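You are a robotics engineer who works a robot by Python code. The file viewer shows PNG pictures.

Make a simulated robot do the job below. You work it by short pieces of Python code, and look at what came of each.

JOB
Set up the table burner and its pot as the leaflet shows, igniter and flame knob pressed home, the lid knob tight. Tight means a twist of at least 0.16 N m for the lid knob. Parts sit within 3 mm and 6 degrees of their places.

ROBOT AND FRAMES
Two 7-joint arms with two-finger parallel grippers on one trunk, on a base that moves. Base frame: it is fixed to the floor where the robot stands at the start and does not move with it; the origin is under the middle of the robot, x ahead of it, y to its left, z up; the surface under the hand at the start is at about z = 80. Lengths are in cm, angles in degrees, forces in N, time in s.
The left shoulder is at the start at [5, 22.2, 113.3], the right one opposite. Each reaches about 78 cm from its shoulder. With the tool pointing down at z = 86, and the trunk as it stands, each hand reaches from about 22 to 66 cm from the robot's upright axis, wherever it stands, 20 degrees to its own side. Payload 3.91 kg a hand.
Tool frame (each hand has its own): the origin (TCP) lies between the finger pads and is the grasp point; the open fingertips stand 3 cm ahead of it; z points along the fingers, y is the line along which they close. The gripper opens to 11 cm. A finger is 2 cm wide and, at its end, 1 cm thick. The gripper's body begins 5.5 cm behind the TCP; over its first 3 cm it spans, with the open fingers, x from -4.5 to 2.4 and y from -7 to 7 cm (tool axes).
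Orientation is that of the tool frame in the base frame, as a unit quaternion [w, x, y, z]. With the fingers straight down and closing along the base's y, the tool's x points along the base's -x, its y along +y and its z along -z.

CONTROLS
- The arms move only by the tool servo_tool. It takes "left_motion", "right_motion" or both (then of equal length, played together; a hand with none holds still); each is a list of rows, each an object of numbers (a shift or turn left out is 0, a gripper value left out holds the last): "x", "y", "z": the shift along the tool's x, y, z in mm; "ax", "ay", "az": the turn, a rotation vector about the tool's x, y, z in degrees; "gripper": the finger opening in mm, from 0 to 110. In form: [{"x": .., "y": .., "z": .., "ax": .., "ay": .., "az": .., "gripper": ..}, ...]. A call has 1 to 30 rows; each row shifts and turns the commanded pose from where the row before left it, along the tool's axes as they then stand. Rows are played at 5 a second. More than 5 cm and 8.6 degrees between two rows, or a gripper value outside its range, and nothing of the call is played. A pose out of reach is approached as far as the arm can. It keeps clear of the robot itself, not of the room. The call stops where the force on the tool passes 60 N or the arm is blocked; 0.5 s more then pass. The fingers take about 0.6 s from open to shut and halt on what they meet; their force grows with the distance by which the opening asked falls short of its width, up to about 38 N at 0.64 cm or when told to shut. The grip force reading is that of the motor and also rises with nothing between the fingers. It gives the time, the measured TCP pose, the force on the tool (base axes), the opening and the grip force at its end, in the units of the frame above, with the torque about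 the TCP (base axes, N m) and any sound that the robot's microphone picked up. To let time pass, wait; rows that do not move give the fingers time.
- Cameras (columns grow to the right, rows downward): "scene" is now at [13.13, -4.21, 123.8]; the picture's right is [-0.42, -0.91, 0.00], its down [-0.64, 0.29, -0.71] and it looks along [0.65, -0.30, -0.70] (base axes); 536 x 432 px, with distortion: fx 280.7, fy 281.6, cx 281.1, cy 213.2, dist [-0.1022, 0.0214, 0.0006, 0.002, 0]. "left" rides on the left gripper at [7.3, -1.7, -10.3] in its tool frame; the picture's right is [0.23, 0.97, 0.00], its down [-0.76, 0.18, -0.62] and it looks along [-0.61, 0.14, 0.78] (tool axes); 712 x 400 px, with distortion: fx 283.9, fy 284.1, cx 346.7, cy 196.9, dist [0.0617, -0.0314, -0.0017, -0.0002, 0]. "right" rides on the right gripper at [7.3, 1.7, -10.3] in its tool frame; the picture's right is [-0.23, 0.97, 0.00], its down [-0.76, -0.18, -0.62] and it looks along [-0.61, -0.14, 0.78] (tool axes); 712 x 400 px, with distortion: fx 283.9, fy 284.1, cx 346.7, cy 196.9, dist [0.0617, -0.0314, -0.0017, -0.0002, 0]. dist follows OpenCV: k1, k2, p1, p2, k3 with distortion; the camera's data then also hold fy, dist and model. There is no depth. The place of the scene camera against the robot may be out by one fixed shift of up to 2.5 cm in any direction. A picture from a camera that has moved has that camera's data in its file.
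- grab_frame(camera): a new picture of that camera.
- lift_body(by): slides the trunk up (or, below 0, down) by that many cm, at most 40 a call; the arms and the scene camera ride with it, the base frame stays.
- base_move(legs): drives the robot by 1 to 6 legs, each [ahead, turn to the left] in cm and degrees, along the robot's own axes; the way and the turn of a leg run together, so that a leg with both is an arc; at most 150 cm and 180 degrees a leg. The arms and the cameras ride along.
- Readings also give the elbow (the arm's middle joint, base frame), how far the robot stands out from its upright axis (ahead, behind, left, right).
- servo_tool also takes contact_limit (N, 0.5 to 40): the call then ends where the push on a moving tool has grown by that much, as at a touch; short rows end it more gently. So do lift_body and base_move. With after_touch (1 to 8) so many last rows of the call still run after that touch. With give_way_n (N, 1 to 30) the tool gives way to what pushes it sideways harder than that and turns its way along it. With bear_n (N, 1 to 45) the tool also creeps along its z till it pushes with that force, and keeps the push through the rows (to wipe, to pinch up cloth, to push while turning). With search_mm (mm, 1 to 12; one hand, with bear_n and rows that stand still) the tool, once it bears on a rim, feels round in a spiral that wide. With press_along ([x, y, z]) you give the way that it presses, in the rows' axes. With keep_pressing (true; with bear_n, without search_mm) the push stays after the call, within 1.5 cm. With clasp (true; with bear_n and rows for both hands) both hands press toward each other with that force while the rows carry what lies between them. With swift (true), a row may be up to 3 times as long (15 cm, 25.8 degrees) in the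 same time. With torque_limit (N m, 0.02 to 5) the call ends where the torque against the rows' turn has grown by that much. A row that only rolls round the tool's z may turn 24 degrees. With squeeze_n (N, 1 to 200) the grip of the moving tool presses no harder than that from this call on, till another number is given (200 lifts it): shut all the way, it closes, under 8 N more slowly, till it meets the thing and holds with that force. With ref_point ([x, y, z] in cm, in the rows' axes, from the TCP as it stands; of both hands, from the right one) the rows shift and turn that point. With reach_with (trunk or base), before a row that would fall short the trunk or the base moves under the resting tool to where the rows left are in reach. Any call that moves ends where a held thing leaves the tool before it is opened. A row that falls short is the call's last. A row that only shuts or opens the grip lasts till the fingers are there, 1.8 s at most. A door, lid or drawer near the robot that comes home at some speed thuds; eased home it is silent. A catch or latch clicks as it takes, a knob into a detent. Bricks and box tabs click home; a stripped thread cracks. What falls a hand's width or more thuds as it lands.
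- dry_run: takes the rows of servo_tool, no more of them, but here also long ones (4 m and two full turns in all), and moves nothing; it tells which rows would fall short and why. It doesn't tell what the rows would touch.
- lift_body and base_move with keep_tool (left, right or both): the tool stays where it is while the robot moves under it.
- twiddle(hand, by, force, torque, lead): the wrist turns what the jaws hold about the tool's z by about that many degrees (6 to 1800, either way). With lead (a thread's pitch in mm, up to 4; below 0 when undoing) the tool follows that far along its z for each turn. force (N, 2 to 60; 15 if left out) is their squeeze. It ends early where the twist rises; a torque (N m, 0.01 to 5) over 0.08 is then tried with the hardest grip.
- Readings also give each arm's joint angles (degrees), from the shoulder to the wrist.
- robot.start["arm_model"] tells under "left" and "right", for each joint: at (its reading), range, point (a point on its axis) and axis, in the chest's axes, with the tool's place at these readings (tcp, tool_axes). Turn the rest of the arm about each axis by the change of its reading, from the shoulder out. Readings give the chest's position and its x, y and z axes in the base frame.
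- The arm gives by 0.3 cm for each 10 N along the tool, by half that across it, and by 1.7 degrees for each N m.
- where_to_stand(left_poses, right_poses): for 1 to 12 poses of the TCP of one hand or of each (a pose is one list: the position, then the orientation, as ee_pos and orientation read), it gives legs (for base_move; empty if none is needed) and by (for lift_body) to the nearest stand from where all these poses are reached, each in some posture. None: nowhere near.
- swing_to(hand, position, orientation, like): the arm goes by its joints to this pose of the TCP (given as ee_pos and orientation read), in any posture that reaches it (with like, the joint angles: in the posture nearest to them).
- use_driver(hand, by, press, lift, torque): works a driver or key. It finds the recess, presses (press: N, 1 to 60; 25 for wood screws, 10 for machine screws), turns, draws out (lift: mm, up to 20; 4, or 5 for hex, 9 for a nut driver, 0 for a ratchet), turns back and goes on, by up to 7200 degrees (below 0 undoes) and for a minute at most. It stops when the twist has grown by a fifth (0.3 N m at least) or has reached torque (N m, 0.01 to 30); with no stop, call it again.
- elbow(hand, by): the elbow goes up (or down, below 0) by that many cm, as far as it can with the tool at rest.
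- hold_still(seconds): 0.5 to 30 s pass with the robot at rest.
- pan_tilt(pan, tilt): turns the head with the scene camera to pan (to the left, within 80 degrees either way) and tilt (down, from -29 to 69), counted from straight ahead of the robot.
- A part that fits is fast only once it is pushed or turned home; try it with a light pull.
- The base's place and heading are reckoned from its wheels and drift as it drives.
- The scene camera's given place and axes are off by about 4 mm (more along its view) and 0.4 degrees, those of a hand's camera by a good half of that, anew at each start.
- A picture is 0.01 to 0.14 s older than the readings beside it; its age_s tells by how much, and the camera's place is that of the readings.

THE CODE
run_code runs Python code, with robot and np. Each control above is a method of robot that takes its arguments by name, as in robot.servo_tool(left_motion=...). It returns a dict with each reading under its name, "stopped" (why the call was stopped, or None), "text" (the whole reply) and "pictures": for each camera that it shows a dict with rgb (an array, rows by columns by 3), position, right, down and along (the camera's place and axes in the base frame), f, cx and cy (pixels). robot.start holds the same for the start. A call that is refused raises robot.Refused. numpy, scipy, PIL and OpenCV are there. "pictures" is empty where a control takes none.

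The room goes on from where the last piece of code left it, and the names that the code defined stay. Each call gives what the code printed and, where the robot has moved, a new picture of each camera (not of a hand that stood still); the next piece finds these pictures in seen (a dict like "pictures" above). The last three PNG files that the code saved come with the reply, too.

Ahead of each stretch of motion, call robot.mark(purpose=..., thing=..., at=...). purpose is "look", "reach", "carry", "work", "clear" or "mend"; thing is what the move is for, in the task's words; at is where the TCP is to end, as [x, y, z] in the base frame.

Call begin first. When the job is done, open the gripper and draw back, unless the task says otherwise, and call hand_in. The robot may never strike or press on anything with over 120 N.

Request:
begin()

```text
The code runs in /workdir/runs/start0.
time_s: 0.0
left_ee_pos: [40.27, -1.13, 106.24]
left_orientation: [0.0, 0.001, 1.0, 0.0]
left_contact_force: [-0.6, 0.5, 0.3]
left_moment: [0.01, -0.02, 0.01]
left_finger_gap: 11.01
left_gripper_force: 0.1
left_joint angles: [96.8, 10.8, -75.8, 90.6, 97.1, -105.3, 81.6]
left_elbow: [34.37, 25.89, 117.43]
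right_ee_pos: [30.49, -35.14, 107.7]
right_orientation: [0.0, 0.0, 1.0, 0.0]
right_contact_force: [0.4, 0.0, 0.1]
right_moment: [0.0, 0.02, 0.0]
right_finger_gap: 10.99
right_gripper_force: 0.1
right_joint angles: [-8.6, 101.1, 31.4, 122.7, -68.1, 102.5, -141.0]
right_elbow: [7.81, -51.31, 119.45]
trunk travel left (down, up): [-37.5, 10.7]
robot x, y, heading: [-0.14, -0.16, -0.2]
stands out: [44.8, 29.3, 31.9, 58.0]
chest position: [-0.01, -0.11, 113.26]
chest axes: [[1.0, 0.0, 0.0], [0.0, 1.0, 0.0], [0.0, 0.0, 1.0]]
head pan, tilt: [-24.8, 44.4]
at 0 s; pictures: scene, right, left
```

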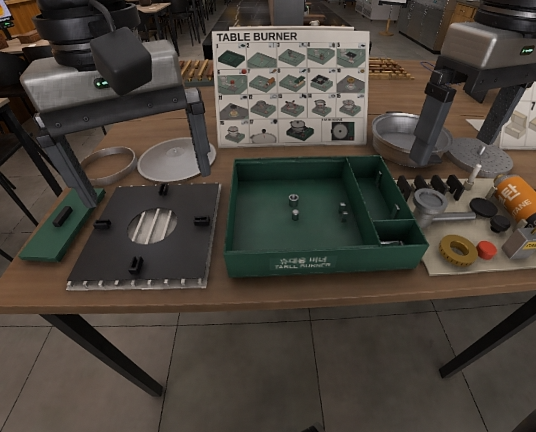

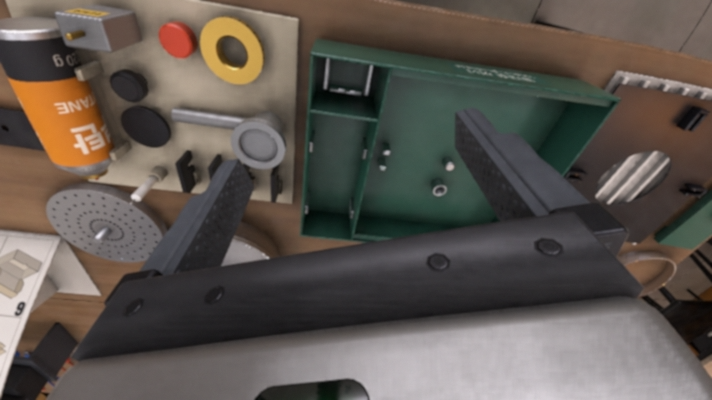

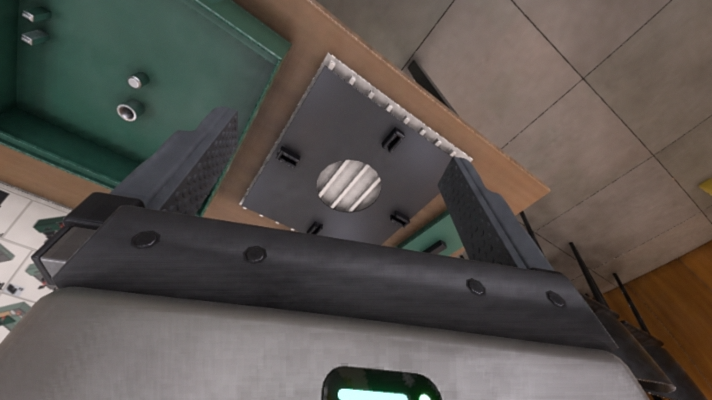

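```python
import cv2, os
from PIL import Image
print(robot.start.keys())
for k,v in robot.start.items():
    if k not in ('pictures','text'): print(k, v)
P=robot.start['pictures']
for k,v in P.items():
    print(k,{a:b for a,b in v.items() if a!='rgb'})
def save(img,name,box=None,s=3):
    if isinstance(img,dict): img=img['rgb']
    img=np.asarray(img)
    if box: img=img[box[1]:box[3],box[0]:box[2]]
    im=cv2.resize(img,None,fx=s,fy=s,interpolation=cv2.INTER_CUBIC)
    Image.fromarray(im).save(name)
save(P['scene'],'a.png',s=3)
save(P['scene'],'b.png',(200,20,380,160),s=7)
print(os.getcwd(), os.listdir('.'))
```

```text
dict_keys(['stopped', 'text', 'time_s', 'left_ee_pos', 'left_orientation', 'left_contact_force', 'left_moment', 'left_finger_gap', 'left_gripper_force', 'left_joint angles', 'left_elbow', 'right_ee_pos', 'right_orientation', 'right_contact_force', 'right_moment', 'right_finger_gap', 'right_gripper_force', 'right_joint angles', 'right_elbow', 'trunk travel left (down, up)', 'robot x, y, heading', 'stands out', 'chest position', 'chest axes', 'head pan, tilt', 'pictures', 'arm_model'])
stopped None
time_s 0.0
left_ee_pos [40.27, -1.13, 106.24]
left_orientation [0.0, 0.001, 1.0, 0.0]
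left_contact_force [-0.6, 0.5, 0.3]
left_moment [0.01, -0.02, 0.01]
left_finger_gap 11.01
left_gripper_force 0.1
left_joint angles [96.8, 10.8, -75.8, 90.6, 97.1, -105.3, 81.6]
left_elbow [34.37, 25.89, 117.43]
right_ee_pos [30.49, -35.14, 107.7]
right_orientation [0.0, 0.0, 1.0, 0.0]
right_contact_force [0.4, 0.0, 0.1]
right_moment [0.0, 0.02, 0.0]
right_finger_gap 10.99
right_gripper_force 0.1
right_joint angles [-8.6, 101.1, 31.4, 122.7, -68.1, 102.5, -141.0]
right_elbow [7.81, -51.31, 119.45]
trunk travel left (down, up) [-37.5, 10.7]
robot x, y, heading [-0.14, -0.16, -0.2]
stands out [44.8, 29.3, 31.9, 58.0]
chest position [-0.01, -0.11, 113.26]
chest axes [[1.0, 0.0, 0.0], [0.0, 1.0, 0.0], [0.0, 0.0, 1.0]]
head pan, tilt [-24.8, 44.4]
arm_model {'left': {'at': [96.8, 10.83, -75.75, 90.64, 97.11, -105.34, 81.62], 'range': [[-66.0, 170.0], [-23.0, 147.0], [-147.0, 147.0], [2.0, 144.0], [-164.0, 164.0], [-115.0, 115.0], [-172.0, 172.0]], 'point': [[5.0, 15.78, 0.0], [5.0, 22.22, 0.0], [13.71, 23.9, 1.04], [34.33, 25.91, 3.99], [37.58, 17.48, 6.67], [40.34, -1.21, 11.85], [40.34, -1.21, 6.35]], 'axis': [[0.0, -1.0, 0.0], [-0.1184, 0.0, 0.993], [-0.9753, -0.1879, -0.1163], [0.1607, -0.2418, -0.9569], [-0.1408, 0.954, -0.2647], [-0.9893, -0.146, 0.0001], [0.0001, 0.0001, 1.0]], 'slides': [False, False, False, False, False, False, False], 'tcp': [40.33, -1.21, -7.15], 'tool_axes': [[-1.0, -0.0003, 0.0001], [-0.0003, 1.0, -0.0001], [-0.0001, -0.0001, -1.0]]}, 'right': {'at': [-8.58, 101.11, 31.42, 122.66, -68.1, 102.48, -141.03], 'range': [[-66.0, 170.0], [-23.0, 147.0], [-147.0, 147.0], [2.0, 144.0], [-164.0, 164.0], [-115.0, 115.0], [-172.0, 172.0]], 'point': [[5.0, -15.78, 0.0], [5.0, -22.22, 0.0], [5.26, -30.98, 1.7], [7.7, -51.23, 6.43], [15.73, -47.11, 9.14], [30.6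, -35.09, 13.37], [30.6, -35.09, 7.87]], 'axis': [[0.0, -1.0, 0.0], [-0.9888, 0.0, 0.1493], [0.0288, -0.9813, 0.1905], [-0.3905, 0.1644, 0.9058], [0.7592, 0.614, 0.2159], [-0.6288, 0.7776, -0.0004], [0.0, -0.0005, -1.0]], 'slides': [False, False, False, False, False, False, False], 'tcp': [30.6, -35.1, -5.63], 'tool_axes': [[-1.0, 0.0002, 0.0], [0.0002, 1.0, -0.0005], [0.0, -0.0005, -1.0]]}}
scene {'position': array([ 13.13,  -4.21, 123.8 ]), 'right': array([-0.419, -0.908,  0.   ]), 'down': array([-0.6355,  0.2933, -0.7142]), 'along': array([ 0.6485, -0.2993, -0.6999]), 'f': 280.7, 'cx': 281.1, 'cy': 213.2, 'fy': 281.6, 'dist': array([-0.1022,  0.0214,  0.0006,  0.002 ,  0.    ]), 'model': 'radial', 'age_s': 0.05}
right {'position': array([ 23.27, -33.42, 117.93]), 'right': array([ 2.276e-01,  9.738e-01, -1.000e-04]), 'down': array([ 0.761 , -0.1778,  0.624 ]), 'along': array([ 0.6076, -0.142 , -0.7815]), 'f': 283.9, 'cx': 346.7, 'cy': 196.9, 'fy': 284.1, 'dist': array([ 0.0617, -0.0314, -0.0017, -0.0002,  0.    ]), 'model': 'radial', 'age_s': 0.051}
left {'position': array([ 32.93,  -2.95, 116.38]), 'right': array([-2.269e-01,  9.739e-01, -1.000e-04]), 'down': array([0.7613, 0.1775, 0.6237]), 'along': array([ 0.6074,  0.1415, -0.7817]), 'f': 283.9, 'cx': 346.7, 'cy': 196.9, 'fy': 284.1, 'dist': array([ 0.0617, -0.0314, -0.0017, -0.0002,  0.    ]), 'model': 'radial', 'age_s': 0.046}
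/workdir/runs/start0 ['now.json', '.link', '.new', 'a.png', '.mark', '.shown', 'printed.txt', 'pics', 'b.png']
at 0 s; pictures: a.png, b.png
```

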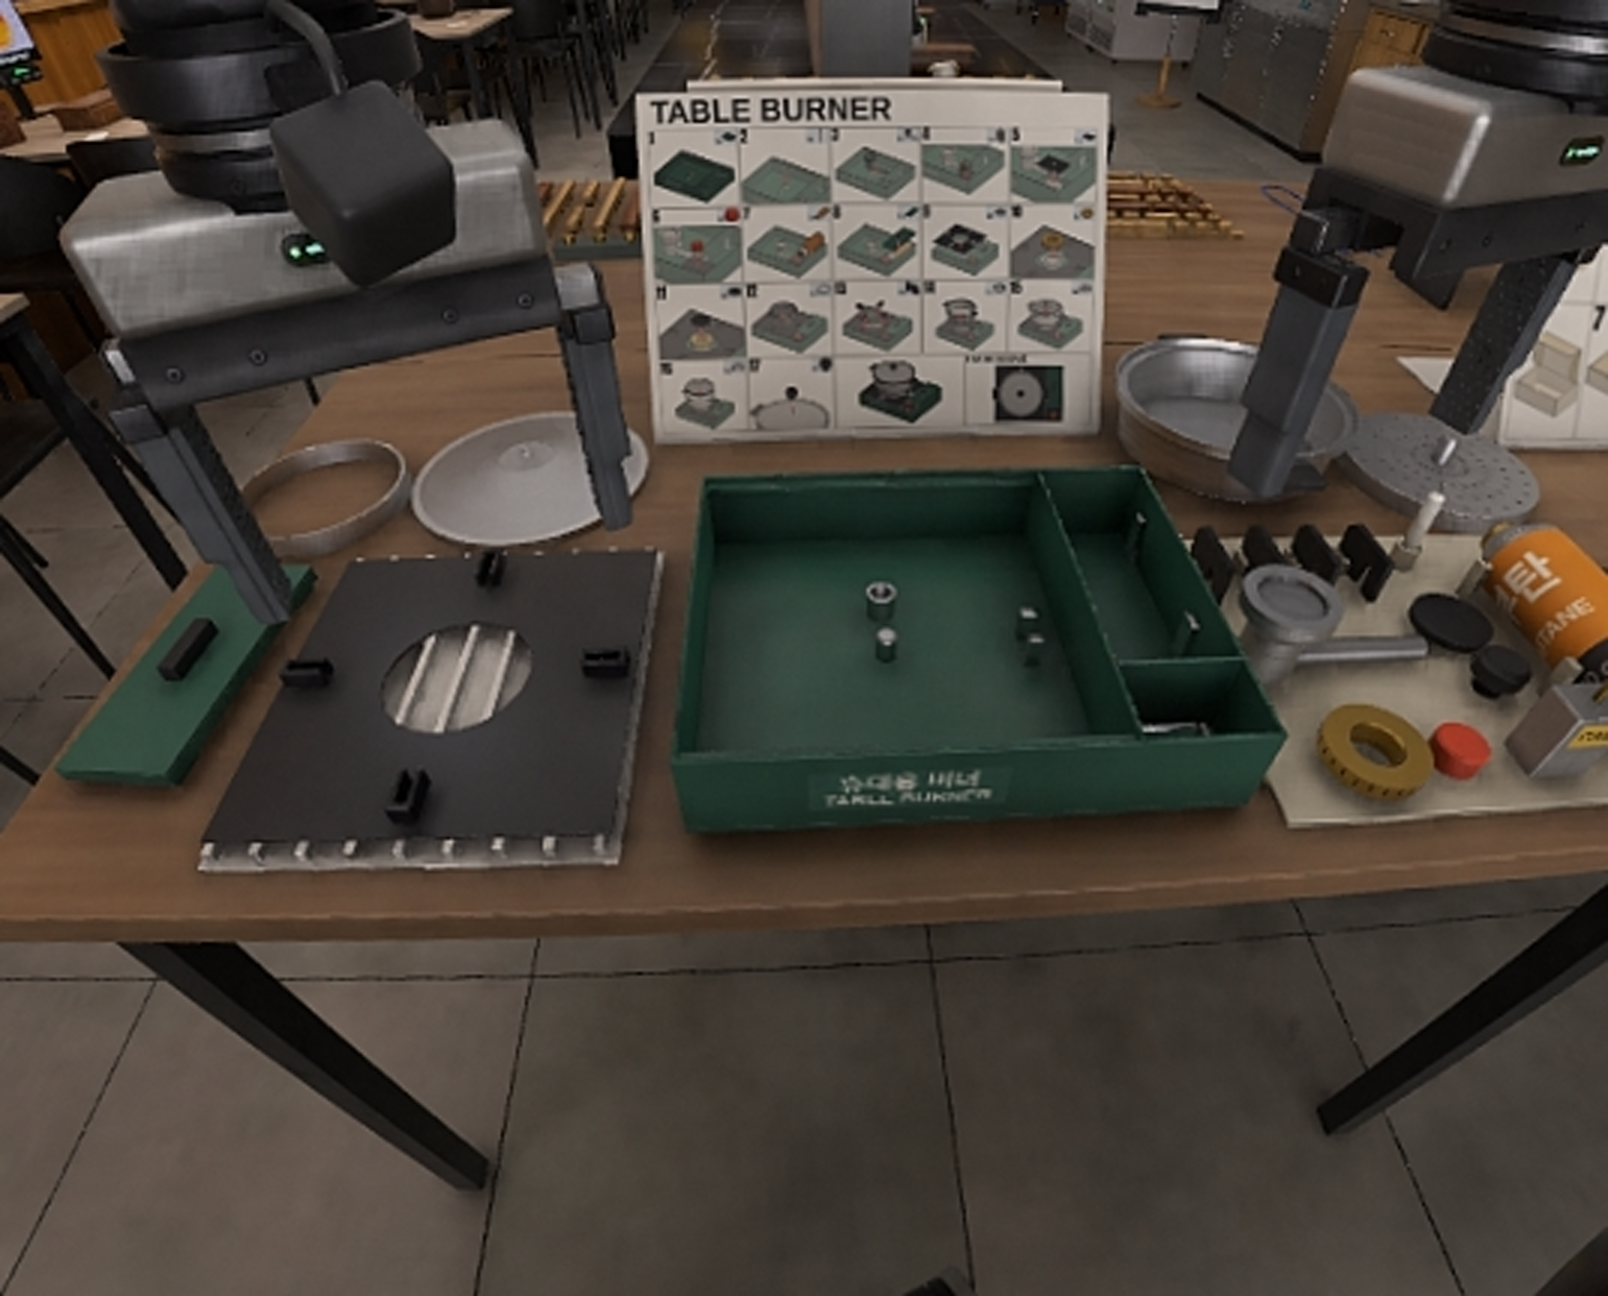

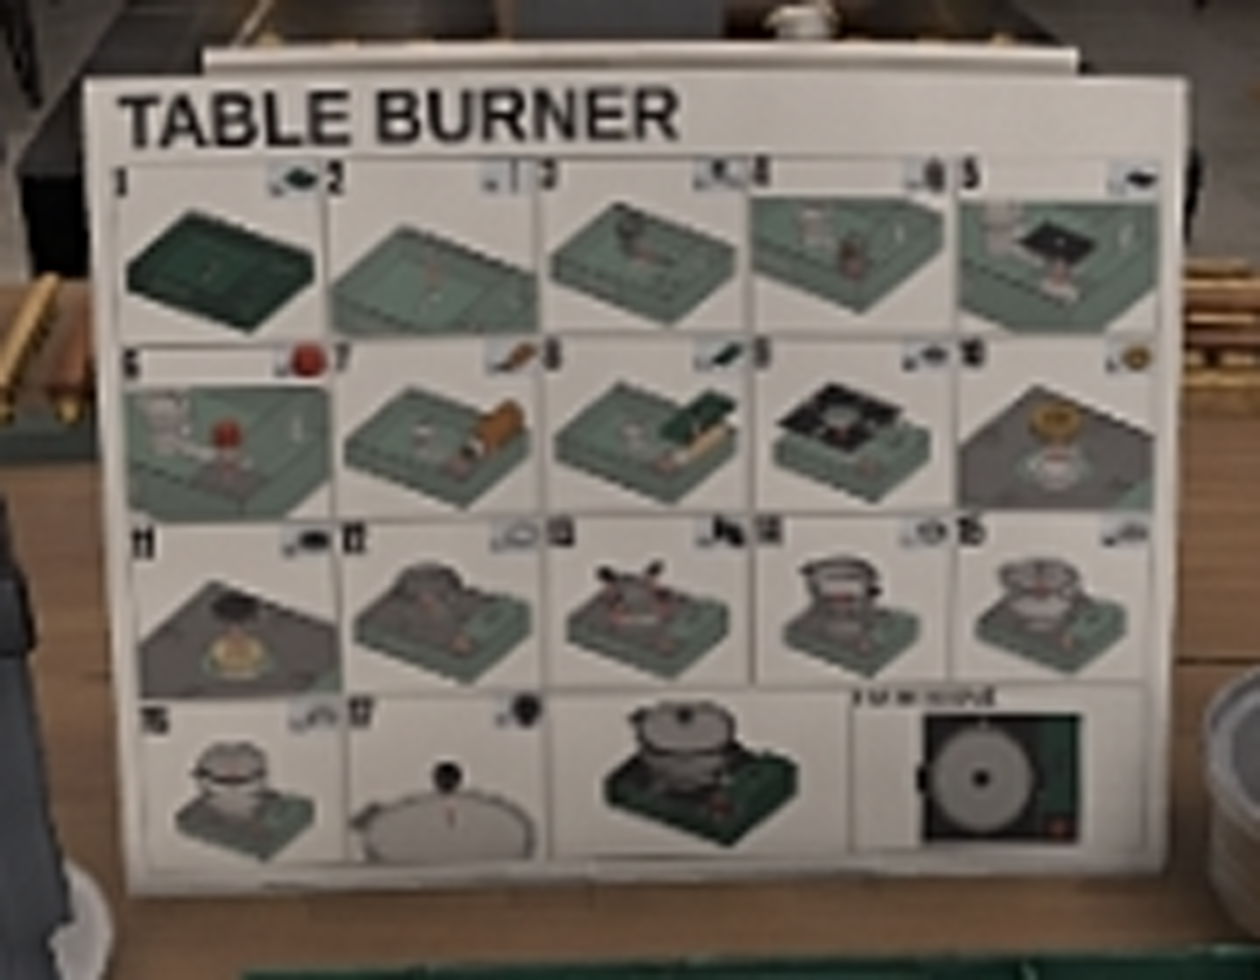

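```python
from scipy.spatial.transform import Rotation as Rot
np.set_printoptions(precision=2,suppress=True,linewidth=150)
def camR(c): return np.array([c['right'],c['down'],c['along']],float)
def camK(c): return np.array([[c['f'],0,c['cx']],[0,c.get('fy',c['f']),c['cy']],[0,0,1.]])
def ray(c,uv):
    p=cv2.undistortPointsIter(np.array([[uv]],float),camK(c),np.array(c['dist'],float),None,None,(3,50,1e-9))[0,0]
    d=camR(c).T@np.array([p[0],p[1],1.]); return d/np.linalg.norm(d)
def onz(c,uv,z):
    d=ray(c,uv); o=np.array(c['position'],float); return o+d*(z-o[2])/d[2]
def proj(c,P):
    P=np.asarray(P,float); sh=P.shape
    q=(P.reshape(-1,3)-np.array(c['position']))@camR(c).T
    z=np.where(q[:,2]>1e-3,q[:,2],np.nan)
    x=q[:,0]/z;y=q[:,1]/z;k1,k2,p1,p2,k3=c['dist'];r2=x*x+y*y
    r2=np.where(r2<3.0,r2,np.nan)
    f=1+k1*r2+k2*r2**2+k3*r2**3
    xd=x*f+2*p1*x*y+p2*(r2+2*x*x);yd=y*f+p1*(r2+2*y*y)+2*p2*x*y
    return np.stack([c['f']*xd+c['cx'],c.get('fy',c['f'])*yd+c['cy']],-1).reshape(sh[:-1]+(2,))
def tri(obs):
    A=np.zeros((3,3));b=np.zeros(3)
    for c,uv in obs:
        d=ray(c,uv);M=np.eye(3)-np.outer(d,d);A+=M;b+=M@np.array(c['position'])
    p=np.linalg.solve(A,b)
    return p,[np.round(proj(c,p)-np.array(uv),1).tolist() for c,uv in obs]
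def warp(c,G):
    uv=np.nan_to_num(proj(c,G),nan=-100).astype(np.float32)
    return cv2.remap(np.ascontiguousarray(c['rgb']),uv[...,0],uv[...,1],cv2.INTER_CUBIC)
def top(c,z,xr,yr,s=15,name=None,grid=5):
    xs=np.arange(xr[1],xr[0],-1/s);ys=np.arange(yr[1],yr[0],-1/s)
    X,Y=np.meshgrid(xs,ys,indexing='ij')
    im=warp(c,np.stack([X,Y,X*0+z],-1)).copy()
    if grid:
        for x in np.arange(np.ceil(xr[0]/grid)*grid,xr[1],grid):
            r=int(round((xr[1]-x)*s)); cv2.line(im,(0,r),(12,r),(255,255,0),1); cv2.putText(im,'%g'%x,(14,r+4),0,0.4,(255,255,0),1)
            for y in np.arange(np.ceil(yr[0]/grid)*grid,yr[1],grid):
                q=int(round((yr[1]-y)*s)); cv2.drawMarker(im,(q,r),(255,255,0),0,5,1)
        for y in np.arange(np.ceil(yr[0]/grid)*grid,yr[1],grid):
            q=int(round((yr[1]-y)*s)); cv2.putText(im,'%g'%y,(q-10,12),0,0.4,(255,255,0),1)
    if name: Image.fromarray(im).save(name)
    return im
S0,R0,L0=P['scene'],P['right'],P['left']
top(S0,80,(10,85),(-70,35),s=13,name='a.png')
save(R0,'b.png',s=2.4); save(L0,'c.png',s=2.4)
```

```text
at 0 s; pictures: a.png, b.png, c.png
```

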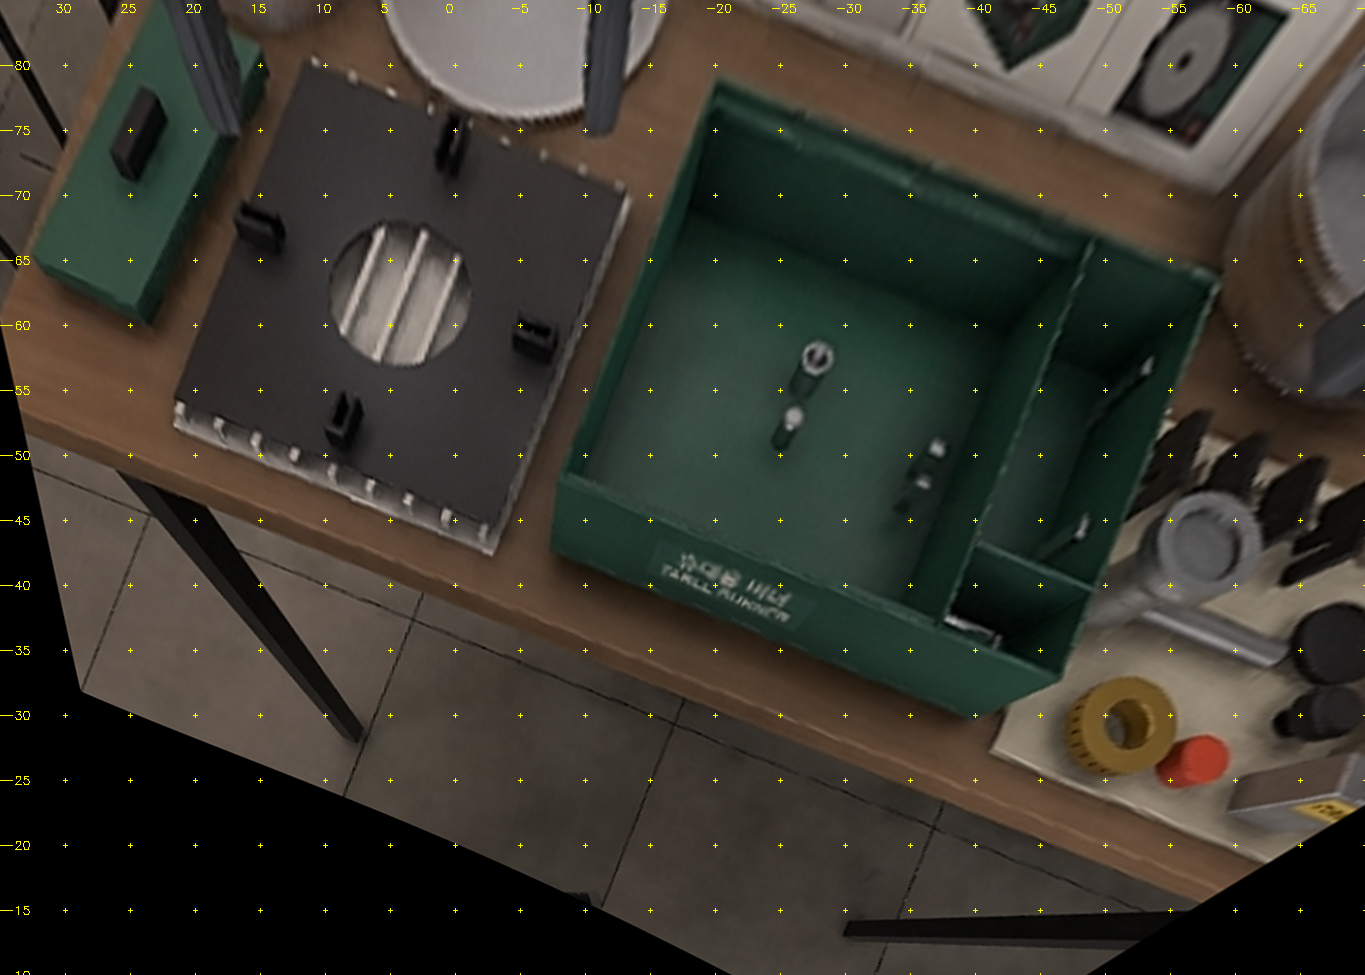

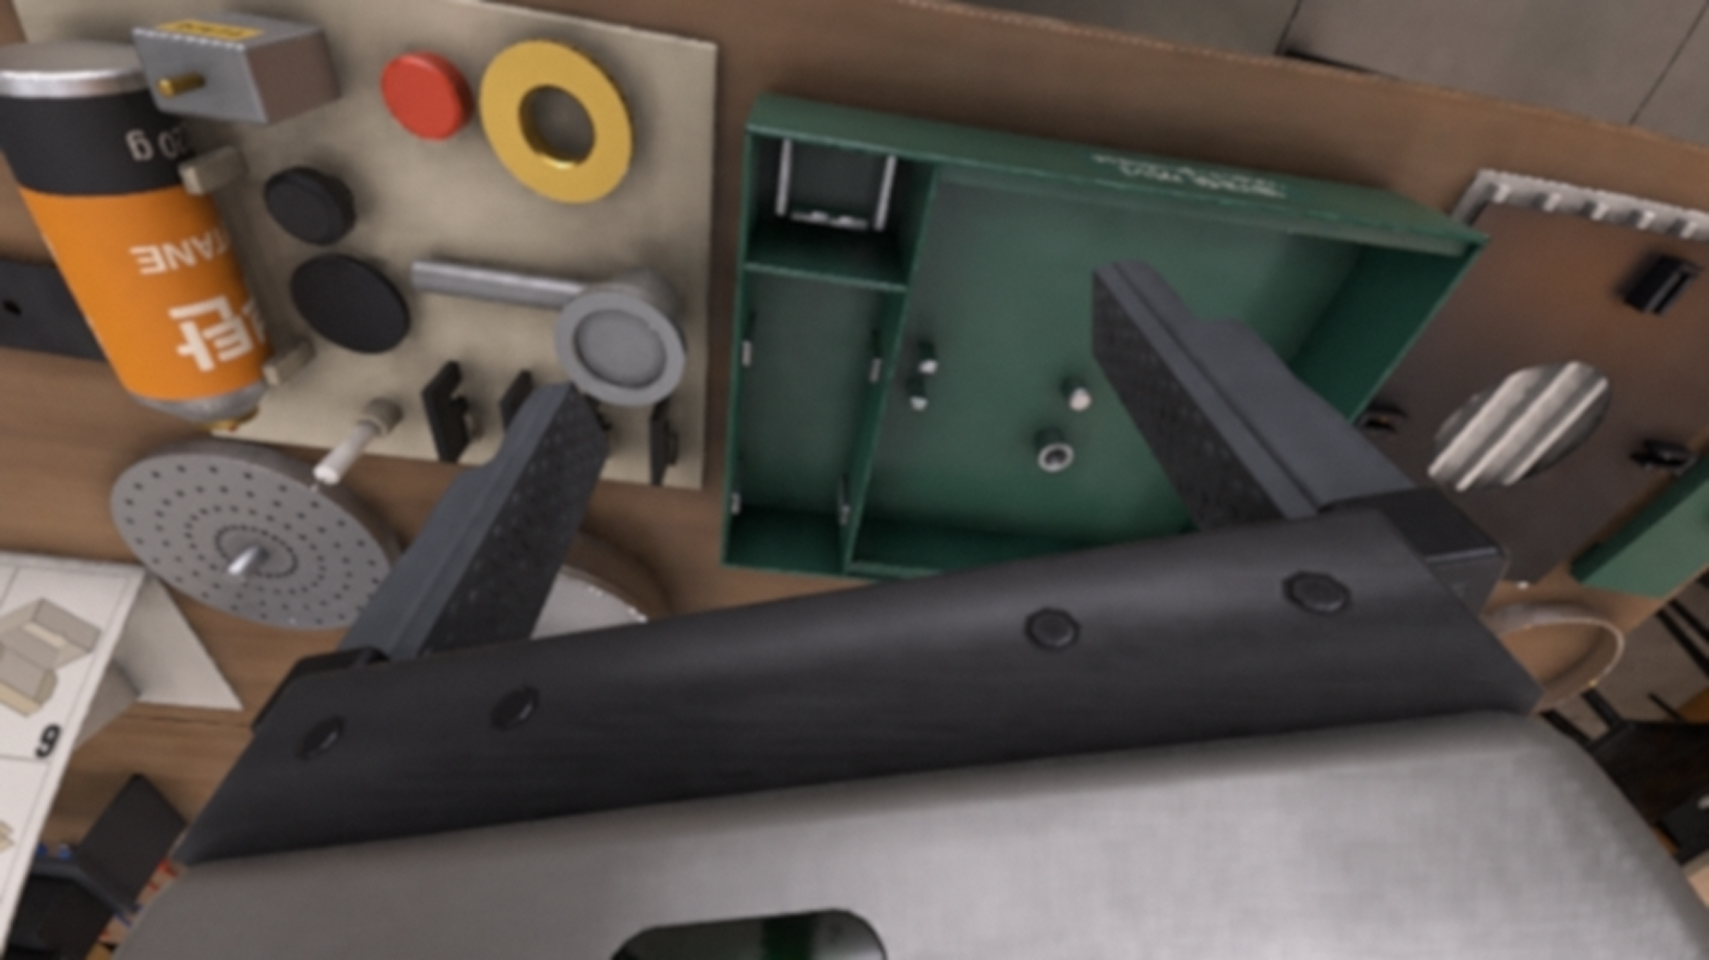

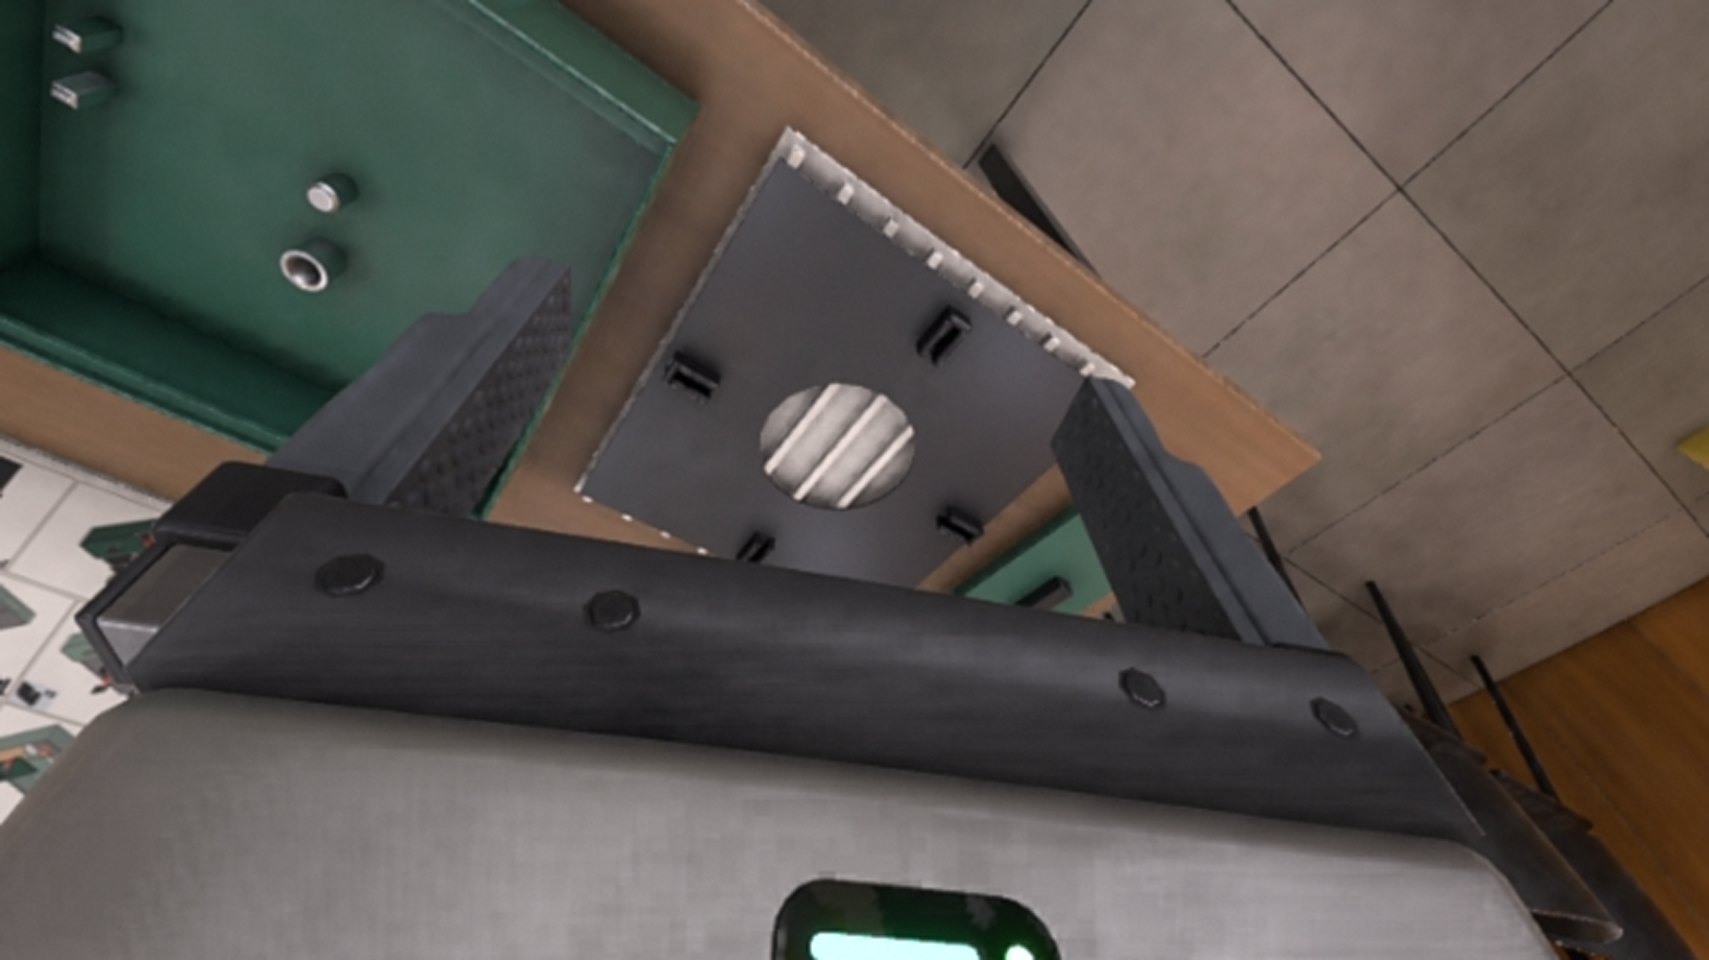

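```python
robot.mark(purpose="look", thing="parts on the right of the table", at=[30.5,-35.1,107.7])
r=robot.pan_tilt(pan=-58,tilt=42)
print(r['text'])
S1=robot.grab_frame(camera='scene')
print(S1.keys())
S1=S1['pictures']['scene']
save(S1,'a.png',s=3)
top(S1,80,(0,85),(-110,-20),s=14,name='b.png')
```

```text
time_s: 1.4
left_ee_pos: [40.28, -1.13, 106.24]
left_orientation: [0.0, 0.001, 1.0, 0.0]
left_contact_force: [0.7, 0.0, -0.2]
left_moment: [0.02, -0.03, -0.02]
left_finger_gap: 11.01
left_gripper_force: 0.0
left_joint angles: [96.8, 10.8, -75.7, 90.6, 97.1, -105.3, 81.6]
left_elbow: [34.37, 25.89, 117.43]
right_ee_pos: [30.49, -35.14, 107.7]
right_orientation: [0.0, 0.0, 1.0, 0.0]
right_contact_force: [0.7, 0.3, 0.2]
right_moment: [0.01, 0.0, 0.0]
right_finger_gap: 10.99
right_gripper_force: 0.1
right_joint angles: [-8.6, 101.1, 31.4, 122.7, -68.1, 102.5, -141.0]
right_elbow: [7.81, -51.31, 119.45]
trunk travel left (down, up): [-37.5, 10.7]
robot x, y, heading: [-0.14, -0.16, -0.2]
stands out: [44.8, 29.3, 31.9, 58.0]
chest position: [-0.01, -0.11, 113.26]
chest axes: [[1.0, 0.0, 0.0], [0.0, 1.0, 0.0], [0.0, 0.0, 1.0]]
head pan, tilt: [-58.1, 41.9]
dict_keys(['stopped', 'text', 'taken', 'pictures'])
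at 1 s; pictures: scene, a.png, b.png
```

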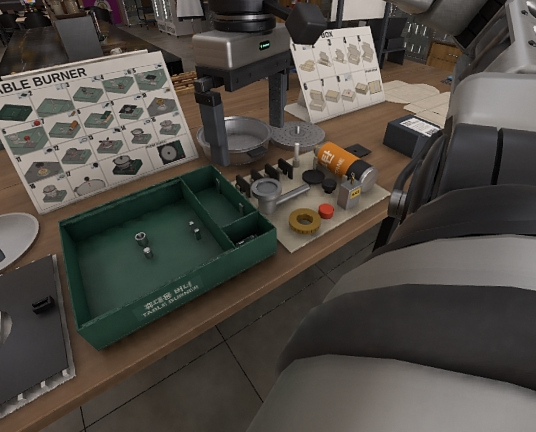

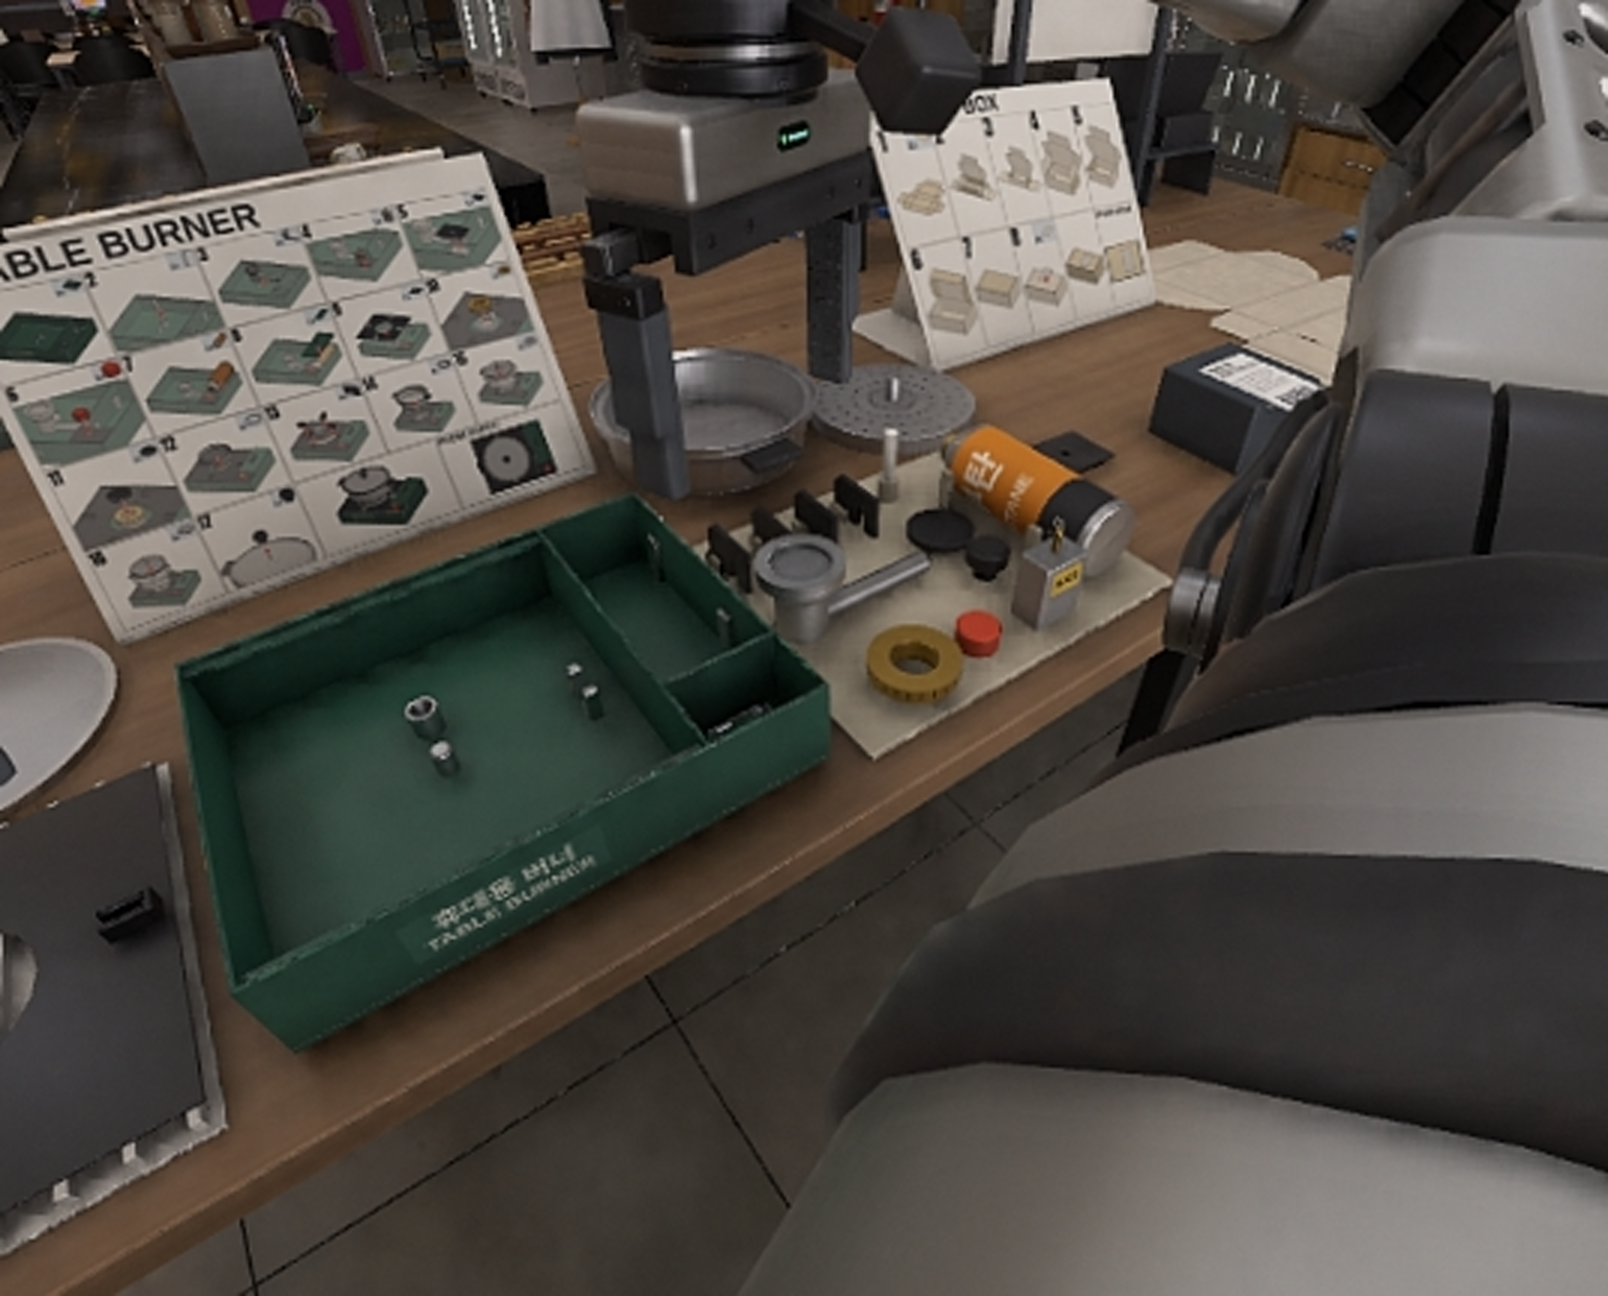

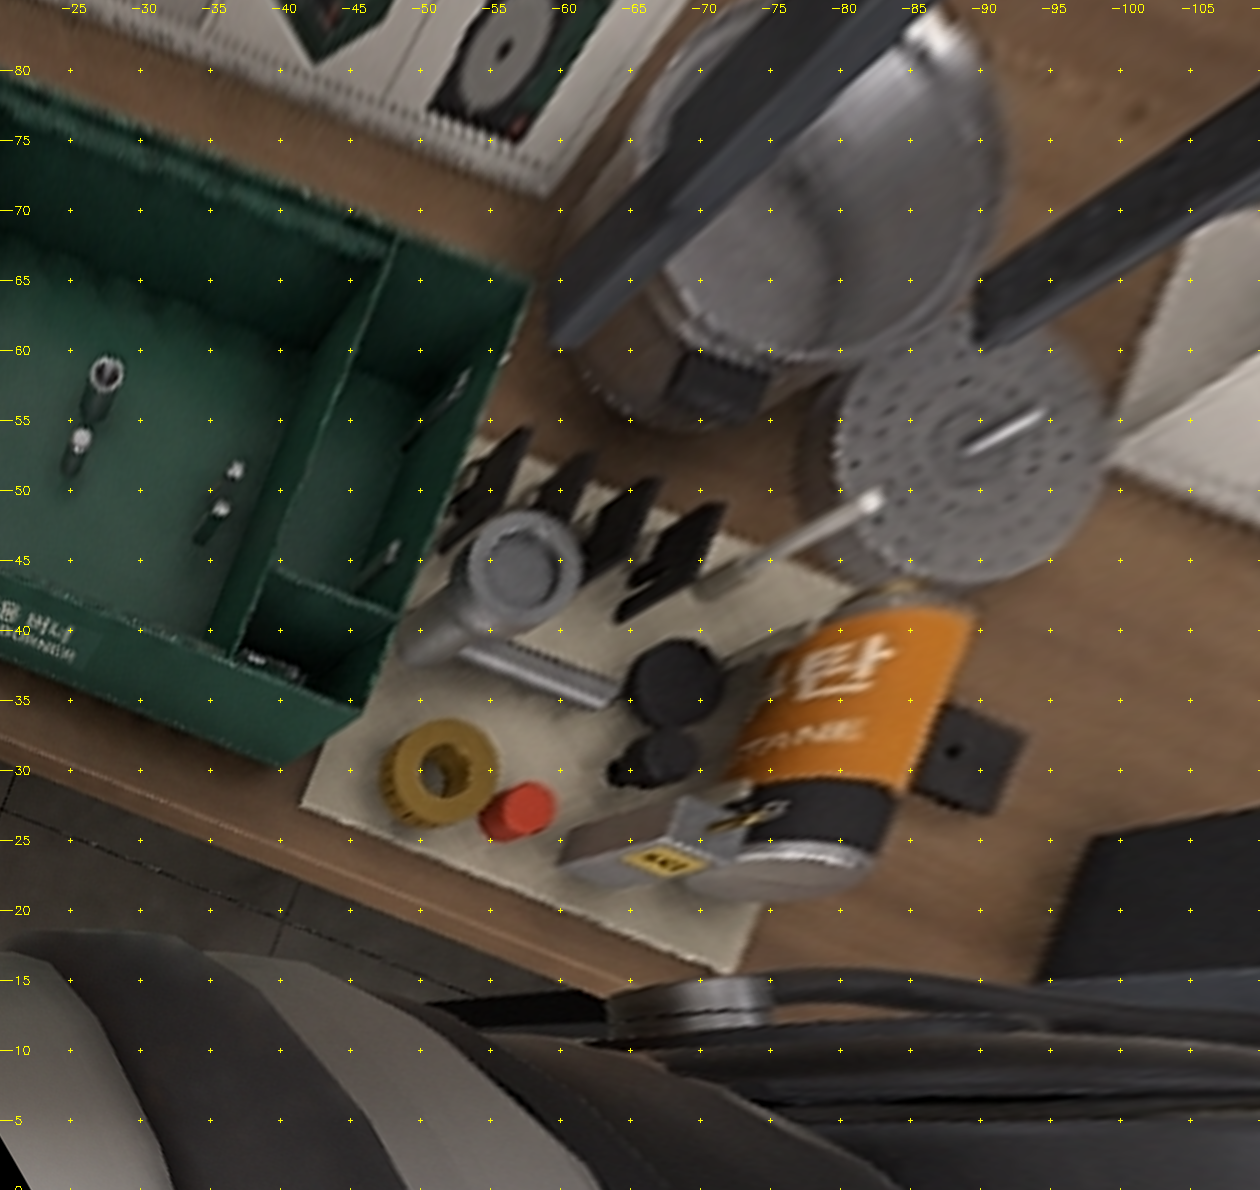

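```python
def px(u,v,s,box=(0,0)): return ((u+0.5)/s-0.5+box[0],(v+0.5)/s-0.5+box[1])
pts={'socket':[(1055,456),(304,269),(880,594)],'pin':[(1079,398),(323,196),(886,637)],'postF':[(928,366),(66,39),(1035,639)],'postB':[(919,402),(65,96),(1027,613)],'FL':[(1484,238),(674,144),(672,756)]}
for k,(a,b,c) in pts.items():
    p,e=tri([(R0,px(*a,2.4)),(L0,px(*b,2.4))])
    print(k,p,e,'scene err',proj(S0,p)-np.array(px(*c,3)), onz(S0,px(*c,3),p[2])-p)
print('tableL corner',tri([(R0,px(1481,171,2.4)),(L0,px(789,127,2.4))]))
for n,uv in dict(legL=(475,1185),legR=(1325,1130)).items(): print(n,onz(S0,px(*uv,3),0))
print('base bit',[onz(S0,px(945,1268,3),z) for z in (10,20,30)])
print('edge',onz(S0,px(0,915,3),80),onz(S0,px(1600,845,3),80))
print('leaflet',onz(S0,px(655,443,3),80),onz(S0,px(1100,432,3),80))

AM=robot.start['arm_model']
def fk(hand,q,chest=None,full=False):
    m=AM[hand];R=np.eye(3);t=np.zeros(3);pts=[];axs=[]
    for i in range(7):
        p=np.array(m['point'][i]);a=np.array(m['axis'][i]);a=a/np.linalg.norm(a)
        pts.append(R@p+t);axs.append(R@a)
        Ri=Rot.from_rotvec(a*np.radians(q[i]-m['at'][i])).as_matrix()
        t=R@(p-Ri@p)+t;R=R@Ri
    p=R@np.array(m['tcp'])+t;Rt=R@np.array(m['tool_axes']).T
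    return (p,Rt,np.array(pts),np.array(axs)) if full else (p,Rt)
for h in ('left','right'):
    p,Rt,pp,aa=fk(h,np.zeros(7),full=True);print(h,p,Rt,pp,aa,sep='\n')
```

```text
socket [ 52.49 -25.54  82.7 ] [[0.0, -0.3], [-0.1, 0.3]] scene err [1.42 6.65] [ 2.07 -0.69  0.  ]
pin [ 48.54 -23.97  82.47] [[0.0, -0.1], [-0.0, 0.1]] scene err [1.16 7.15] [ 1.98 -0.74  0.  ]
postF [ 43.85 -32.57  83.14] [[0.0, 0.1], [0.0, -0.1]] scene err [-0.25  6.43] [ 1.55 -1.11  0.  ]
postB [ 46.22 -33.45  83.12] [[0.0, 0.3], [0.1, -0.4]] scene err [-0.43  6.58] [ 1.68 -1.23  0.  ]
FL [41.13 -7.52 86.68] [[-0.0, 0.1], [0.1, -0.1]] scene err [3.58 9.51] [ 2.11 -0.03  0.  ]
tableL corner (array([41.02, -3.26, 79.95]), [[0.2, -0.5], [-0.2, 0.5]])
legL [55.67 29.87  0.  ]
legR [ 13.4  -76.86   0.  ]
base bit [array([ 21.89, -20.7 ,  10.  ]), array([ 21.12, -19.25,  20.  ]), array([ 20.35, -17.8 ,  30.  ])]
edge [53.76 33.57 80.  ] [ 16.87 -58.72  80.  ]
leaflet [ 86.94 -17.58  80.  ] [ 70.21 -59.07  80.  ]
left
[  4.98  22.22 -77.56]
[[-1. -0. -0.]
 [-0.  1.  0.]
 [ 0.  0. -1.]]
[[  5.    15.78   0.  ]
 [  5.    22.22   0.  ]
 [  5.    22.22  -8.93]
 [  7.    22.22 -29.76]
 [  5.    22.22 -38.97]
 [  4.99  22.22 -58.56]
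 [  4.99  22.22 -64.06]]
[[ 0. -1.  0.]
 [ 1.  0. -0.]
 [-0. -0.  1.]
 [ 0. -1. -0.]
 [ 0.  0.  1.]
 [ 0. -1. -0.]
 [ 0. -0.  1.]]
right
[  5.   -22.22 -77.56]
[[-1.  0. -0.]
 [ 0.  1. -0.]
 [ 0. -0. -1.]]
[[  5.   -15.78   0.  ]
 [  5.   -22.22   0.  ]
 [  5.   -22.22  -8.93]
 [  7.   -22.22 -29.77]
 [  5.01 -22.22 -38.98]
 [  5.   -22.21 -58.56]
 [  5.   -22.22 -64.06]]
[[ 0. -1.  0.]
 [-1.  0.  0.]
 [-0.  0. -1.]
 [-0. -1. -0.]
 [-0. -0. -1.]
 [-0. -1.  0.]
 [-0. -0. -1.]]
at 1 s; pictures: none, as the robot has not moved
```

```python
from scipy.optimize import least_squares
obsS=[]
s1={'socket':(421,708),'pin':(441,750),'postF':(590,690),'postB':(574,668),'FL':(232,988)}
for k,(a,b,c) in pts.items():
    p,e=tri([(R0,px(*a,2.4)),(L0,px(*b,2.4))]); obsS+= [(S0,p,px(*c,3)),(S1,p,px(*s1[k],3))]
p=onz(L0,px(789,127,2.4),80.1); obsS+=[(S0,p,px(618,862,3)),(S1,p,px(229,1130,3))]
p=onz(L0,px(1135,383,2.4),80.1); obsS+=[(S0,p,px(199,869,3))]
p=onz(R0,px(716,44,2.4),80.2); obsS+=[(S0,p,px(1289,825,3)),(S1,p,px(874,757,3))]
p=onz(R0,px(748,126,2.4),86.7); obsS+=[(S0,p,px(1286,736,3)),(S1,p,px(829,685,3))]
p=onz(R0,px(723,564,2.4),86.7); obsS+=[(S0,p,px(1141,466,3)),(S1,p,px(637,495,3))]
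def adj(c,dp,rv):
    c=dict(c);R=camR(c);R2=Rot.from_rotvec(rv).as_matrix()@R
    c['right'],c['down'],c['along']=R2; c['position']=np.array(c['position'])+dp; return c
def f(x): return np.concatenate([proj(adj(c,x[:3],x[3:]),p)-np.array(uv) for c,p,uv in obsS]+[x[3:]/0.007*0.5])
so=least_squares(f,np.zeros(6)); print(so.x[:3],np.degrees(so.x[3:]),so.fun)
SX=so.x.copy()
S0c,S1c=adj(S0,SX[:3],SX[3:]),adj(S1,SX[:3],SX[3:])
FL=tri([(R0,px(1484,238,2.4)),(L0,px(674,144,2.4))])[0];FR=onz(R0,px(748,126,2.4),86.7);BR=onz(R0,px(723,564,2.4),86.7)
print(FL,FR,BR,np.linalg.norm(FL-FR),np.linalg.norm(BR-FR),np.degrees(np.arctan2(*(FL-FR)[[1,0]]))-90,np.degrees(np.arctan2(*(BR-FR)[[1,0]])))
TH=-21.0
def Rz(a): return Rot.from_euler('z',a,degrees=True).as_matrix()
def T2B(p): return np.asarray(p,float)@Rz(TH).T
def B2T(p): return np.asarray(p,float)@Rz(TH)
def topT(c,z,xr,yr,s=15,name=None,grid=5):
    xs=xr[1]-np.arange(int((xr[1]-xr[0])*s))/s;ys=yr[1]-np.arange(int((yr[1]-yr[0])*s))/s
    X,Y=np.meshgrid(xs,ys,indexing='ij')
    im=warp(c,T2B(np.stack([X,Y,X*0+z],-1))).copy()
    if grid:
        for x in np.arange(np.ceil(xr[0]/grid)*grid,xr[1],grid):
            r=int(round((xr[1]-x)*s)); cv2.putText(im,'%g'%x,(2,r+4),0,0.42,(255,255,0),1)
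            for y in np.arange(np.ceil(yr[0]/grid)*grid,yr[1],grid):
                q=int(round((yr[1]-y)*s)); cv2.drawMarker(im,(q,r),(255,255,0),0,5,1)
        for y in np.arange(np.ceil(yr[0]/grid)*grid,yr[1],grid):
            q=int(round((yr[1]-y)*s)); cv2.putText(im,'%g'%y,(q-10,12),0,0.42,(255,255,0),1)
    if name: Image.fromarray(im).save(name)
    return im
topT(S0c,80,(30,100),(-65,60),s=13,name='a.png')
topT(R0,80,(30,90),(-80,15),s=17,name='b.png')
```

```text
[ 0.31 -0.11 -1.97] [ 0.32 -0.25  0.35] [ 0.79 -0.7   0.54  0.04  0.51 -0.06  0.52  0.42  0.46 -0.54 -0.03 -0.05  0.19 -0.46  0.01  0.19  0.28  1.83  0.63  1.45 -0.1  -0.73 -1.07 -1.38
 -0.49 -0.45  0.38  0.05 -0.5   0.3  -0.2  -0.27 -0.05  0.33 -0.47  0.48 -1.24 -0.45  0.4  -0.31  0.44]
[41.13 -7.52 86.68] [ 28.94 -38.33  86.7 ] [ 53.32 -47.82  86.7 ] 33.13931717207013 26.159543983999985 -21.58946876687297 -21.265161224660098
at 1 s; pictures: a.png, b.png
```

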